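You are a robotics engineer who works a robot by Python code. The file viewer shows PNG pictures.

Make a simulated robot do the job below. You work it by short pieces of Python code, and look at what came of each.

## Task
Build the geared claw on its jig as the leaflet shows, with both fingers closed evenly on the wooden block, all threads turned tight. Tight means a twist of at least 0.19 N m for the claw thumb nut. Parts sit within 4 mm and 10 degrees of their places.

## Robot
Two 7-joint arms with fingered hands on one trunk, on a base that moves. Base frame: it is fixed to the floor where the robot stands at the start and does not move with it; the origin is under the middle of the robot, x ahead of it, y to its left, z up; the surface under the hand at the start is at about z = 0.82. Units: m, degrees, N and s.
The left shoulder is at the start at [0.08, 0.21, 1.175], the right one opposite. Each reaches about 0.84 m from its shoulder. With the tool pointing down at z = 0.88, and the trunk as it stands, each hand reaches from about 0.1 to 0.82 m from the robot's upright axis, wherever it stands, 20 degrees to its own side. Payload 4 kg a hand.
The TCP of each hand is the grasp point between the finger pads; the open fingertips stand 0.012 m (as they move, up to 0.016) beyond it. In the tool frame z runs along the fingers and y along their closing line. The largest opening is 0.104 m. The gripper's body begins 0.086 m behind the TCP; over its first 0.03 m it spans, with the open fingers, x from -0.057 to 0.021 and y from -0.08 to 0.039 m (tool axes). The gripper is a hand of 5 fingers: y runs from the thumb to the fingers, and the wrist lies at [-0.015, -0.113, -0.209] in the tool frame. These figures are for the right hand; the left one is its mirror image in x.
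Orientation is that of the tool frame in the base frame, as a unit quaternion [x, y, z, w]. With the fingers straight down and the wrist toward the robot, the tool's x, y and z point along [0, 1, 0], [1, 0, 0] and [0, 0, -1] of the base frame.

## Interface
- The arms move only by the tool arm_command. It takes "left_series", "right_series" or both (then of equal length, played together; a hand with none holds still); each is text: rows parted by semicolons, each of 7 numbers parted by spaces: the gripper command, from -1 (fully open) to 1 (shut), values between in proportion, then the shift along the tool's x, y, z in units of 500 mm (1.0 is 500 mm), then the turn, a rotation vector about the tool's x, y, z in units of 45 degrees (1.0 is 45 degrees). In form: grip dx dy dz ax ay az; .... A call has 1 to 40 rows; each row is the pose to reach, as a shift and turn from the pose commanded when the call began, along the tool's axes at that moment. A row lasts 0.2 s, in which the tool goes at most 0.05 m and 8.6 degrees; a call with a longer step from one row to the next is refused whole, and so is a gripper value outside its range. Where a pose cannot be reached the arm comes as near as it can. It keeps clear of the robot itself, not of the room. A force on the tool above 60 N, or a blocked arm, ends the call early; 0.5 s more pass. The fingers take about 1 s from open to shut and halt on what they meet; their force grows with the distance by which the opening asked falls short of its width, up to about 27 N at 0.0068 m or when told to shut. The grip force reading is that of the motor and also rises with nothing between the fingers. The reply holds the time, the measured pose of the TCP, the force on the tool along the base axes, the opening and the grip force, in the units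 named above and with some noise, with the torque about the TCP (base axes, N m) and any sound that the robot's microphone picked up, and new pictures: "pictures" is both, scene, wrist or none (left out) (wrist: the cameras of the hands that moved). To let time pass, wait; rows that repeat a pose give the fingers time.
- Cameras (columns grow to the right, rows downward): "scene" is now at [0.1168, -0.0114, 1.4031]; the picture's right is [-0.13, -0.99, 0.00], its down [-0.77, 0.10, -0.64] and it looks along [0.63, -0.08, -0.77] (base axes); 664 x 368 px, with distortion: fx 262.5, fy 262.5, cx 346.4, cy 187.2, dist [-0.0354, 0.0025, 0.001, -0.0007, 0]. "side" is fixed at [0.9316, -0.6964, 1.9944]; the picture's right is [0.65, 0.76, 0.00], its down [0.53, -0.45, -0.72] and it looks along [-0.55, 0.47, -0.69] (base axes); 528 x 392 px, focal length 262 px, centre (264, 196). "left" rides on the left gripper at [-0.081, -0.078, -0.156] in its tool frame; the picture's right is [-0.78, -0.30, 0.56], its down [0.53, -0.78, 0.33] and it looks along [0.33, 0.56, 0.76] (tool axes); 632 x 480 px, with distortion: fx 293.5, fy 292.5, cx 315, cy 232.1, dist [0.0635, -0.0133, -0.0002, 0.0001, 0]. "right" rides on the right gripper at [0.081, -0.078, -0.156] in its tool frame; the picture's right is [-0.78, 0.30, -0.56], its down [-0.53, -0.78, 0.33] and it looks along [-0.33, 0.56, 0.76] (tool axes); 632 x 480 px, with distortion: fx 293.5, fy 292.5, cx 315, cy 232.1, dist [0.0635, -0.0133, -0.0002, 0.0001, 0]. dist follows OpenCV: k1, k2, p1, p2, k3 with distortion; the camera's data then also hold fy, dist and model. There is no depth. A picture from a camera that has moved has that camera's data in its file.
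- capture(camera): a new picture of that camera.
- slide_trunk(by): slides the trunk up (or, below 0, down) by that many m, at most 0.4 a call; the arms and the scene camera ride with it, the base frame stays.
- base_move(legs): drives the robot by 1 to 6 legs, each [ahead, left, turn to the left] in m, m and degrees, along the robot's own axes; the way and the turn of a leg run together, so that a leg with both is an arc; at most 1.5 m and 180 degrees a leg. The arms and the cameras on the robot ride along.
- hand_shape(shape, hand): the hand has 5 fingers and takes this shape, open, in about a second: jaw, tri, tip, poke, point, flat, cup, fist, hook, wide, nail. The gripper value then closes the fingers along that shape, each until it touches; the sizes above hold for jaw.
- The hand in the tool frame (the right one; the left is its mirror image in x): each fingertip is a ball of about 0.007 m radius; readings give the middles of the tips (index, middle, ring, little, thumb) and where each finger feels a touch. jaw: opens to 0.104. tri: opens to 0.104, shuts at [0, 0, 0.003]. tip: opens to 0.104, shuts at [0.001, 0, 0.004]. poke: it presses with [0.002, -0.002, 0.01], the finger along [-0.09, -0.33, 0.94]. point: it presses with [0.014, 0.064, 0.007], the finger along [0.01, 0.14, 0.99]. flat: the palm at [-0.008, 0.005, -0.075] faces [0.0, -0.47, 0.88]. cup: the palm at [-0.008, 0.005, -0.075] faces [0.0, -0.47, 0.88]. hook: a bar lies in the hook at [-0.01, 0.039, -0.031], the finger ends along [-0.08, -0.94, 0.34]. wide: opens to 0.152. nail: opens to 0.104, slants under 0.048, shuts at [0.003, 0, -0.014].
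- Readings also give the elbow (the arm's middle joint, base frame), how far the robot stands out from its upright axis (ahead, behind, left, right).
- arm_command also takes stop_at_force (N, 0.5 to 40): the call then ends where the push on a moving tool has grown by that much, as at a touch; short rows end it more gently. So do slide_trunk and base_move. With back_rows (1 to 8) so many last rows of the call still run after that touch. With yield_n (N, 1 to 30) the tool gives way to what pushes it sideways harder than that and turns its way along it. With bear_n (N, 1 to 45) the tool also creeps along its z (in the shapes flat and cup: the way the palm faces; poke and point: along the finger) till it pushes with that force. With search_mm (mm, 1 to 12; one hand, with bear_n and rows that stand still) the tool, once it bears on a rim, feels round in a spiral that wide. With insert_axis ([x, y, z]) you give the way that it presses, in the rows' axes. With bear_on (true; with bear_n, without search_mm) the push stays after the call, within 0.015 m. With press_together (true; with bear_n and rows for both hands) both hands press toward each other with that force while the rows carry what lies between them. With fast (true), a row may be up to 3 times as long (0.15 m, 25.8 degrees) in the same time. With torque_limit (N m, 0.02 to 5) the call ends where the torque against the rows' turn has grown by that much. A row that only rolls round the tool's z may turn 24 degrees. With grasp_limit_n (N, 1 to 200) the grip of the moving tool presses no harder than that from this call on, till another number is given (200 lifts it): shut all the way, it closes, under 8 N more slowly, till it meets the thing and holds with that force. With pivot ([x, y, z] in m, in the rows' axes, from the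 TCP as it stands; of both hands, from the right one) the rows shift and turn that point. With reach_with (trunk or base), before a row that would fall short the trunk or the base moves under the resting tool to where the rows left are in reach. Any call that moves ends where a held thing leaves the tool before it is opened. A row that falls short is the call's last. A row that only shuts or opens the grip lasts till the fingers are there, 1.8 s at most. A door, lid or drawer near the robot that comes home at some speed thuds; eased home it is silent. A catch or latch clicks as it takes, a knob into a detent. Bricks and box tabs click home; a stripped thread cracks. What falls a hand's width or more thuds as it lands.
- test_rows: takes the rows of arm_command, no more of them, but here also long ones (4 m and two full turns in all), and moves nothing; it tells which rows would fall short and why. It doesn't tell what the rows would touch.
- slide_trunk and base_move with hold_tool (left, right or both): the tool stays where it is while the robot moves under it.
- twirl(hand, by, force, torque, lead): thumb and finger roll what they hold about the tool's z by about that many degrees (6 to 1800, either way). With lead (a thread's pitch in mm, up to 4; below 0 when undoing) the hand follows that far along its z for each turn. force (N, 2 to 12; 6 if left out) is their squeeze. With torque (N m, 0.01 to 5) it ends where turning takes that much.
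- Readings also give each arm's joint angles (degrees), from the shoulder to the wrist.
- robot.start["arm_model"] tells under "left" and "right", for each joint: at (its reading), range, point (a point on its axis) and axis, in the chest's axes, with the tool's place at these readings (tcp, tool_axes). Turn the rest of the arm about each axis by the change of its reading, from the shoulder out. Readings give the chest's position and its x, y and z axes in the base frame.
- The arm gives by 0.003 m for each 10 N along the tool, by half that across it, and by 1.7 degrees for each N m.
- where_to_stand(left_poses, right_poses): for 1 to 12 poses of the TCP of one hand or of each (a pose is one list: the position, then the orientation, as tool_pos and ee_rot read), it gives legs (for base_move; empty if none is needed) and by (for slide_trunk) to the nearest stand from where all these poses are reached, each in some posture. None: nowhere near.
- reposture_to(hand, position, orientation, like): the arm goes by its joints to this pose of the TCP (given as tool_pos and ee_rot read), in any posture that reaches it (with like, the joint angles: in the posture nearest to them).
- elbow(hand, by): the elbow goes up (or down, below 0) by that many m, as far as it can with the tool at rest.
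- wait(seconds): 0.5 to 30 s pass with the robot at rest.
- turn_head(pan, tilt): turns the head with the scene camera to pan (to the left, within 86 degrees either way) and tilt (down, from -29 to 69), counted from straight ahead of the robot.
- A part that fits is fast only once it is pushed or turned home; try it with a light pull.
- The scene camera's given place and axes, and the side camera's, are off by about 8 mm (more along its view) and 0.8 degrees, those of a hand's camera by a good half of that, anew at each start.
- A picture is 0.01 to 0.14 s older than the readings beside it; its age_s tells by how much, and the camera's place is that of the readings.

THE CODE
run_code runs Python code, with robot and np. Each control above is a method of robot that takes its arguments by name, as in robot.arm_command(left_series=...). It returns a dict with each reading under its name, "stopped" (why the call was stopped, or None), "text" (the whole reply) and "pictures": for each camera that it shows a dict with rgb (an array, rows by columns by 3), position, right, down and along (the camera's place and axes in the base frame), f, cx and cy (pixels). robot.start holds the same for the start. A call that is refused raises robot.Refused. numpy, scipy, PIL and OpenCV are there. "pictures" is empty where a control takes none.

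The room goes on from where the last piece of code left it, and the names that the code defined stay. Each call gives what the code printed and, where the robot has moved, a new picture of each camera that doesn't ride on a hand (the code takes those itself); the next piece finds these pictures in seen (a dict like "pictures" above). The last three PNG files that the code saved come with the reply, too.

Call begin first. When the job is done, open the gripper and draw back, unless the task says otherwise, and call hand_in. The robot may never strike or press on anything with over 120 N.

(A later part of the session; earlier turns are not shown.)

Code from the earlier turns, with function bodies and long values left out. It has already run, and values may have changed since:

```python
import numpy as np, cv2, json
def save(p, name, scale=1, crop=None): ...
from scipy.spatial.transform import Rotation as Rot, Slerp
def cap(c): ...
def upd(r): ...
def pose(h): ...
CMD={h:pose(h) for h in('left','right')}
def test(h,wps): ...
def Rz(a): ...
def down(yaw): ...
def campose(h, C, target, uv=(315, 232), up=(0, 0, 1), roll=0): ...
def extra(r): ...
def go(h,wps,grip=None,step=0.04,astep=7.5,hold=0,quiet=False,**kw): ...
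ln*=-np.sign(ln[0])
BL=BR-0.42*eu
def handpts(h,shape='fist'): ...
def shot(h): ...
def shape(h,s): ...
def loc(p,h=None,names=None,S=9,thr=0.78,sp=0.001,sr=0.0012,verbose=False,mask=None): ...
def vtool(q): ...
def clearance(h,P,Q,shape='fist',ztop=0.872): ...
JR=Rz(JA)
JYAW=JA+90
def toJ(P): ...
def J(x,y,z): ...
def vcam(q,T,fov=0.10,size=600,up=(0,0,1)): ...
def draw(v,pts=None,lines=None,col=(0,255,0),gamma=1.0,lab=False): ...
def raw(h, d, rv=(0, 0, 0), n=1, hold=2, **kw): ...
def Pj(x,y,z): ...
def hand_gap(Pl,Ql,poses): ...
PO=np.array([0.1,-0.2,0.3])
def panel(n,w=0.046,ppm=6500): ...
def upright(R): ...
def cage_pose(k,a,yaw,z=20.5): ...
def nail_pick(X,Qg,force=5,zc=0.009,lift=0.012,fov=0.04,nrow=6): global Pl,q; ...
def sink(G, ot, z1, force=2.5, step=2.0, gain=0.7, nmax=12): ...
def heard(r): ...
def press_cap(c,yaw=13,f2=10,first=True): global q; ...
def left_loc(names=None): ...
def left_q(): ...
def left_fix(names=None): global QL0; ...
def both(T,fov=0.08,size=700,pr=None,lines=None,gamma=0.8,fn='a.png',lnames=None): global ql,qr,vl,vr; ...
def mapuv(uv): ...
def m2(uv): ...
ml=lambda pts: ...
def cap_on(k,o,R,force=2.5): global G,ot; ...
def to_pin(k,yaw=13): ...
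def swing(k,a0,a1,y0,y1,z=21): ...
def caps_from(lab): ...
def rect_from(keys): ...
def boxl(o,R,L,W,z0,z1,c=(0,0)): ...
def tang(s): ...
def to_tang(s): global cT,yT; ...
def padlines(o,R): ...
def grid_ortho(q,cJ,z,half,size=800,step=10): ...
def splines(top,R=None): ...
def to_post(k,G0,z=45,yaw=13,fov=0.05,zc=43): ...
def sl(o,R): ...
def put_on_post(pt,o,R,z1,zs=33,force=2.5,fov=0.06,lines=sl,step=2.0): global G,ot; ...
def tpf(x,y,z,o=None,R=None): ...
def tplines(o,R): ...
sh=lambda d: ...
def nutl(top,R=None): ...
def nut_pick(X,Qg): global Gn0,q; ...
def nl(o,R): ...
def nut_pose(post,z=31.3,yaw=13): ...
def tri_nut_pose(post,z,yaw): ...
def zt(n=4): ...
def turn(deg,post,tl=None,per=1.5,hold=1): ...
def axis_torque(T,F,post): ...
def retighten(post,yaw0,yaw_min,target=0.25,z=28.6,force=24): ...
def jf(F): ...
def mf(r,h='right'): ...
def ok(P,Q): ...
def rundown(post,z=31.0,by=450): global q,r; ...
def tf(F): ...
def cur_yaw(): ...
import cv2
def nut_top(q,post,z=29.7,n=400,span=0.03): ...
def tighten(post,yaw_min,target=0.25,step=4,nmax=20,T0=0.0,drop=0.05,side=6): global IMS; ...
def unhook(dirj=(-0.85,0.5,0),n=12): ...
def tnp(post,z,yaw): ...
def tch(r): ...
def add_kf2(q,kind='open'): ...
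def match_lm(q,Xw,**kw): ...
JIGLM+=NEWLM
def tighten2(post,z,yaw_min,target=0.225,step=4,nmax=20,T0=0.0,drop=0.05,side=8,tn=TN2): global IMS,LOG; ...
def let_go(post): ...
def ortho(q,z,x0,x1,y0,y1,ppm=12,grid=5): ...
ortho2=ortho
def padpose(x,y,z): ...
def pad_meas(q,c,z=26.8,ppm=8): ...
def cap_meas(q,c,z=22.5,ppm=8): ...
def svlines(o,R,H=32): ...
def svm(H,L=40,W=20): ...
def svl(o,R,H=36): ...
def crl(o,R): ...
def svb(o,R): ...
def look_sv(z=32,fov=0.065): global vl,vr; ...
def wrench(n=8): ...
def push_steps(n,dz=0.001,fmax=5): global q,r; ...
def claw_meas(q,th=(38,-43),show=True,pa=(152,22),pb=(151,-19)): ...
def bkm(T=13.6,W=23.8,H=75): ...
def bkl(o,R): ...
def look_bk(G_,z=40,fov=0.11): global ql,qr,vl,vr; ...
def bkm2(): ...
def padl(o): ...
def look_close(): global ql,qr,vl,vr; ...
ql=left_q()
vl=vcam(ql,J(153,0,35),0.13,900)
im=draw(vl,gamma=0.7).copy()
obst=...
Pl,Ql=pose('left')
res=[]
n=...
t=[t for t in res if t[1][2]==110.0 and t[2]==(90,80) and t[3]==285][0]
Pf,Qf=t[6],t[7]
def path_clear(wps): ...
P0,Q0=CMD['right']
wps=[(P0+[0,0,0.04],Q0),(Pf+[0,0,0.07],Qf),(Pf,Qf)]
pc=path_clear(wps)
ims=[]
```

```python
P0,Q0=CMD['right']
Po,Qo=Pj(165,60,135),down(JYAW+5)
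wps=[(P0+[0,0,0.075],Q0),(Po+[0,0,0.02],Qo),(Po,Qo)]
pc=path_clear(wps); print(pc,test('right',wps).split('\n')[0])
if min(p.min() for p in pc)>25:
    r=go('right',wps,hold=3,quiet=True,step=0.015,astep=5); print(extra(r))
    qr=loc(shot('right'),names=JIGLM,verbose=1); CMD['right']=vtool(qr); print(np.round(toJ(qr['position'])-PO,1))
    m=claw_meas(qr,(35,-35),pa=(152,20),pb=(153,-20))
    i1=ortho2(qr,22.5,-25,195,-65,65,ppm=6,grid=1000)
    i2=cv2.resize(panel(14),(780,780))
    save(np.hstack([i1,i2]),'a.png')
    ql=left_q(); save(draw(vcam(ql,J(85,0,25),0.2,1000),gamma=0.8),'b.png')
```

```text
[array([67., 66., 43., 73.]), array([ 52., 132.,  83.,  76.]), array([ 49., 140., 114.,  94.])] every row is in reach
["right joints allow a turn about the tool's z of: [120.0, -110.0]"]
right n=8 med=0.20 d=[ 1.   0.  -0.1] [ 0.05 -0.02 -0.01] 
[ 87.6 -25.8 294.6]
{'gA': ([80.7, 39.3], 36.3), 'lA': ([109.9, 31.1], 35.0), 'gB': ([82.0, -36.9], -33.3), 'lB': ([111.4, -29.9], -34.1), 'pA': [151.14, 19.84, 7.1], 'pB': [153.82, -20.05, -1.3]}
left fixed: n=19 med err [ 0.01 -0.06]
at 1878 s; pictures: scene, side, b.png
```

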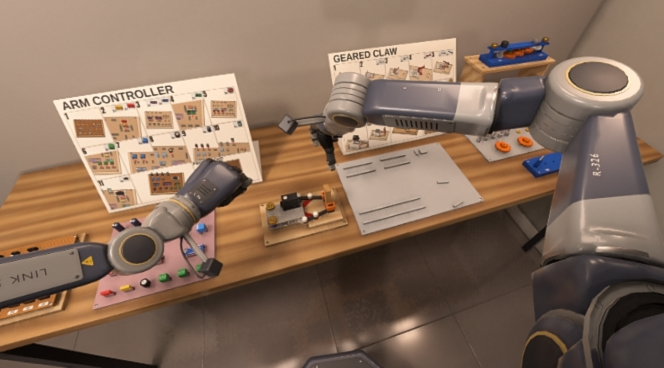

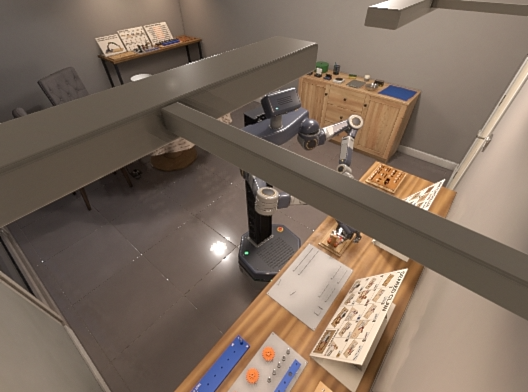

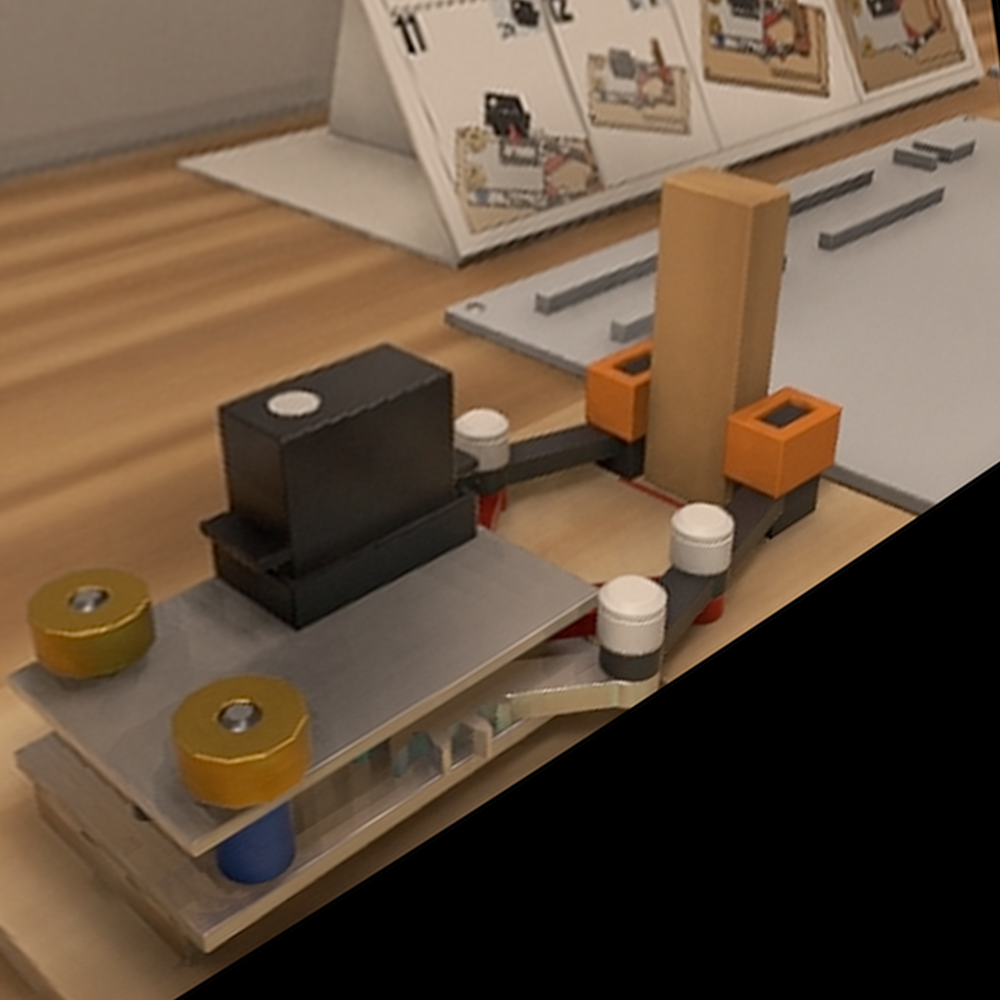

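```python
print(i1.shape,i2.shape)
im=np.vstack([cv2.resize(i1,(1320,780)),np.pad(i2,((0,0),(270,270),(0,0)))])
save(cv2.resize(im,None,fx=0.8,fy=0.8,interpolation=cv2.INTER_AREA),'c.png')
```

```text
(780, 1320, 3) (780, 780, 3)
at 1878 s; pictures: c.png
```

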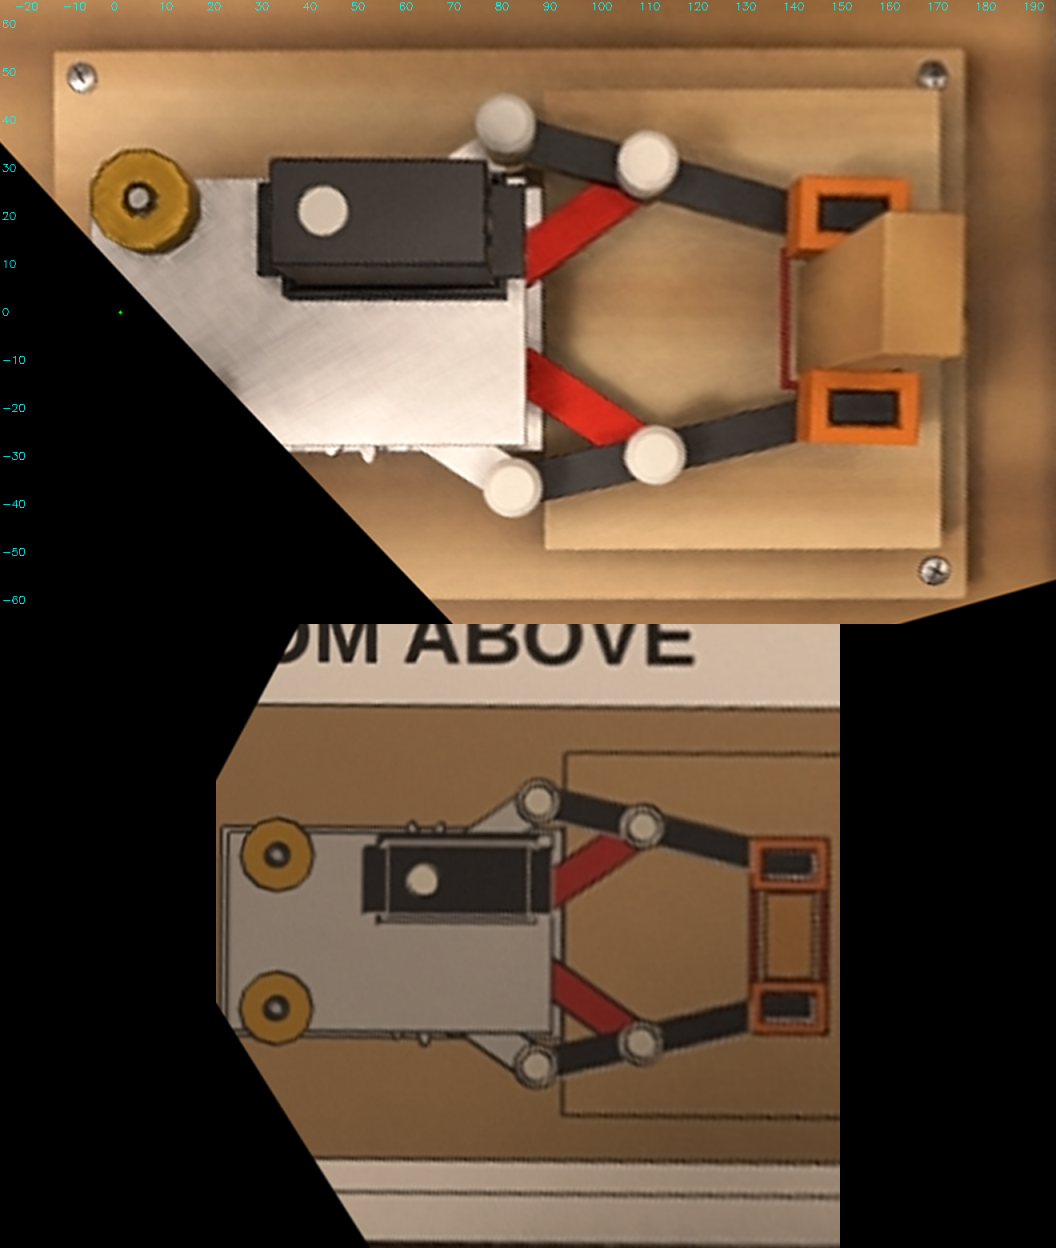

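```python
ref=left_q()
P0,Q0=CMD['right']
wr=[(P0+[0,0,0.05],Q0),(np.array([0.46,-0.08,1.05]),down(10))]
print(test('right',wr).split('\n')[0],path_clear(wr))
r=go('right',wr,hold=2,quiet=True,step=0.02,astep=5); print(extra(r))
shape('right','jaw')
r=upd(robot.wait(seconds=10)); print(extra(r))
now=left_q()
a=vcam(ref,J(120,0,30),0.16,700)['rgb'].astype(int); b=vcam(now,J(120,0,30),0.16,700)['rgb'].astype(int)
save(np.hstack([b.astype(np.uint8),np.clip(np.abs(a-b)*4,0,255).astype(np.uint8)]),'d.png')
CMD['left']=pose('left'); Pl,Ql=CMD['left']
wl=[(Pl+[-0.02,0.02,0.06],Ql),(Pl+[-0.08,0.10,0.10],Ql)]
print(test('left',wl).split('\n')[0],[round(clearance('left',P,Q,ztop=0.92),3) for P,Q in wl])
```

```text
left fixed: n=19 med err [ 0.01 -0.07]
every row is in reach [array([ 50., 141., 115.,  94.]), array([ 99., 190., 146., 126.])]
["right joints allow a turn about the tool's z of: [10.0, -150.0]"]
[]
left fixed: n=24 med err [-0.02 -0.07]
every row is in reach [np.float64(0.088), np.float64(0.128)]
at 1894 s; pictures: scene, side, d.png
```

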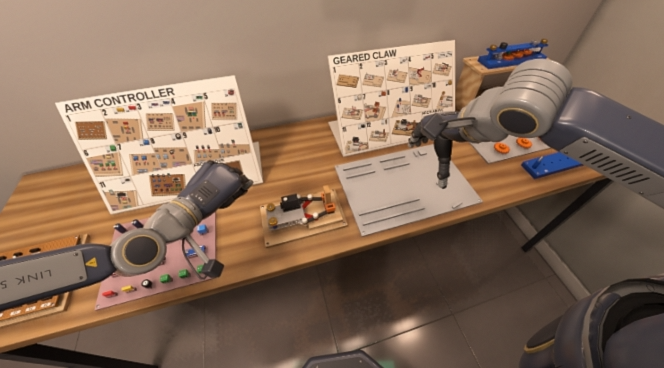

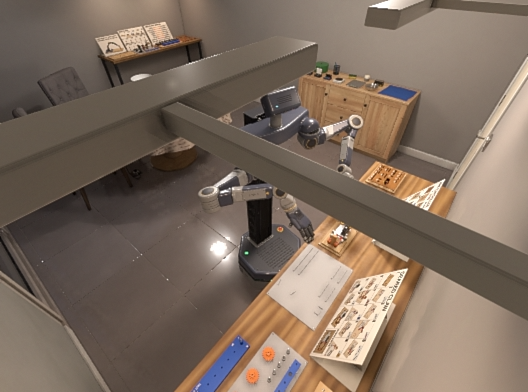

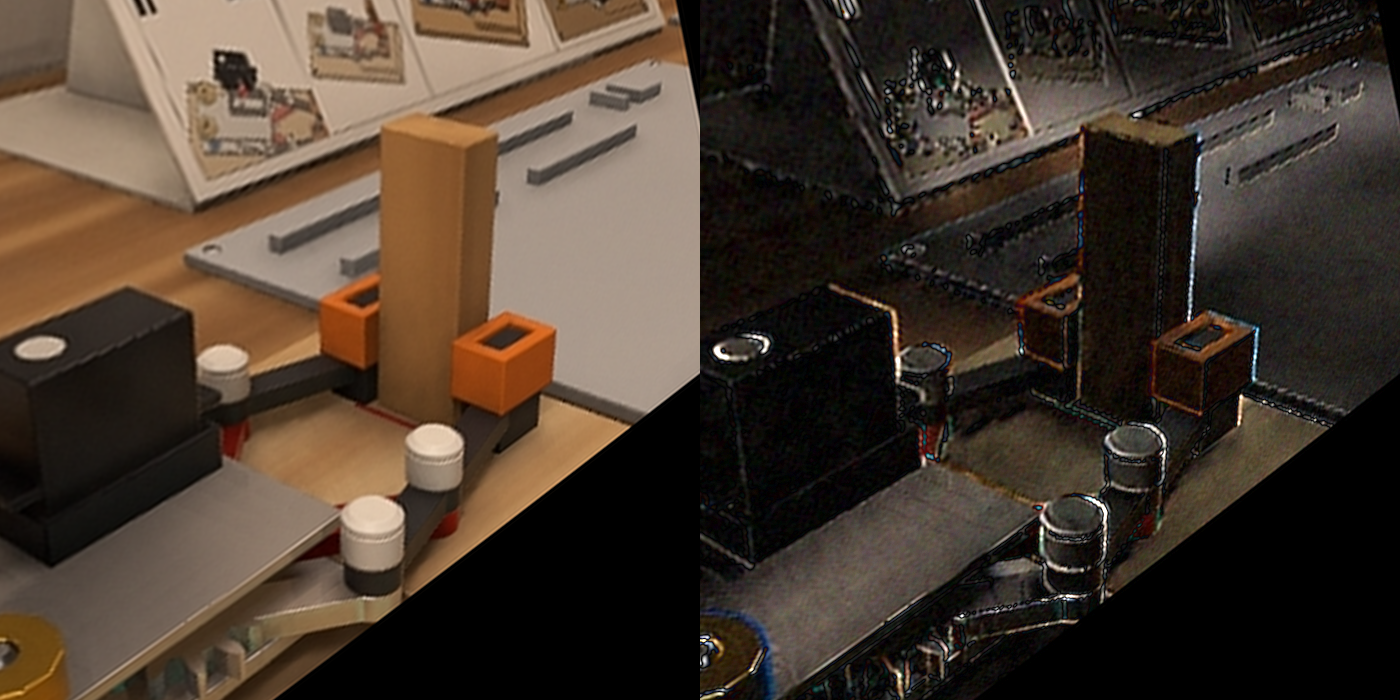

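```python
r=go('left',wl,hold=2,quiet=True,step=0.02,astep=5); print(extra(r))
r=shape('left','jaw'); r=upd(robot.wait(seconds=2))
print({k:r[k] for k in('left_tool_pos','right_tool_pos','left_opening','right_opening','left_mean force','right_mean force')},extra(r))
p=cap('scene'); save(cv2.resize(p['rgb'],None,fx=2.4,fy=2.4,interpolation=cv2.INTER_CUBIC),'e.png')
```

```text
['left hand out of reach, approached as far as the arm can: row 10 (row 10: joint 1 at its end (1 is at the shoulder); short by 0.015 m and 0.0 degrees)', "left joints allow a turn about the tool's z of: [90.0, -110.0]"]
{'left_tool_pos': [0.4448, 0.4001, 1.0784], 'right_tool_pos': [0.4592, -0.0826, 1.0522], 'left_opening': 0.0978, 'right_opening': 0.0964, 'left_mean force': [0.03, -0.03, 0.14], 'right_mean force': [-0.15, 0.04, 0.04]} []
at 1902 s; pictures: scene, side, e.png
```

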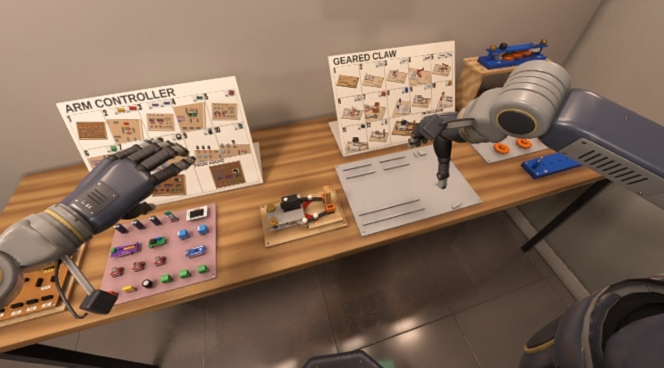

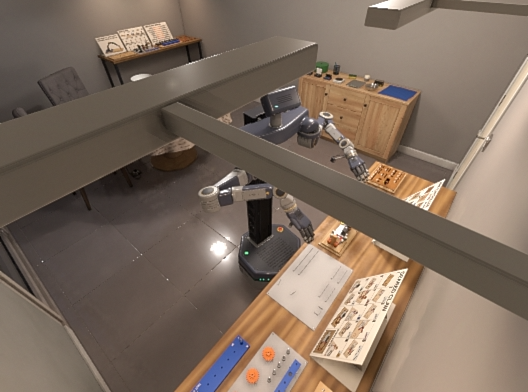

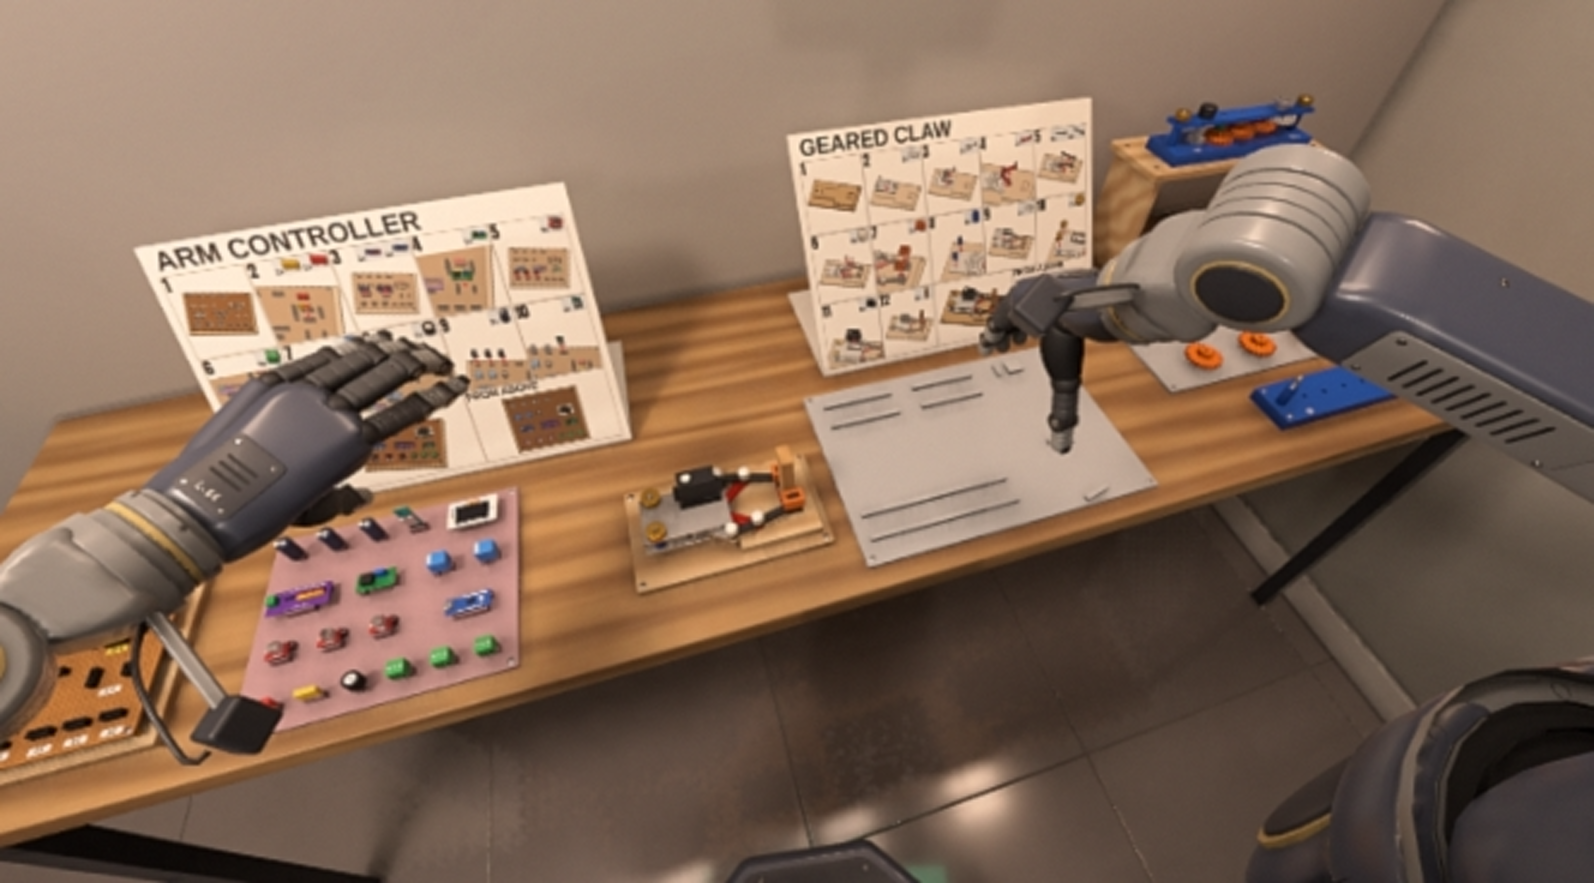

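Request:
hand_in()

```text
Handed in.
```

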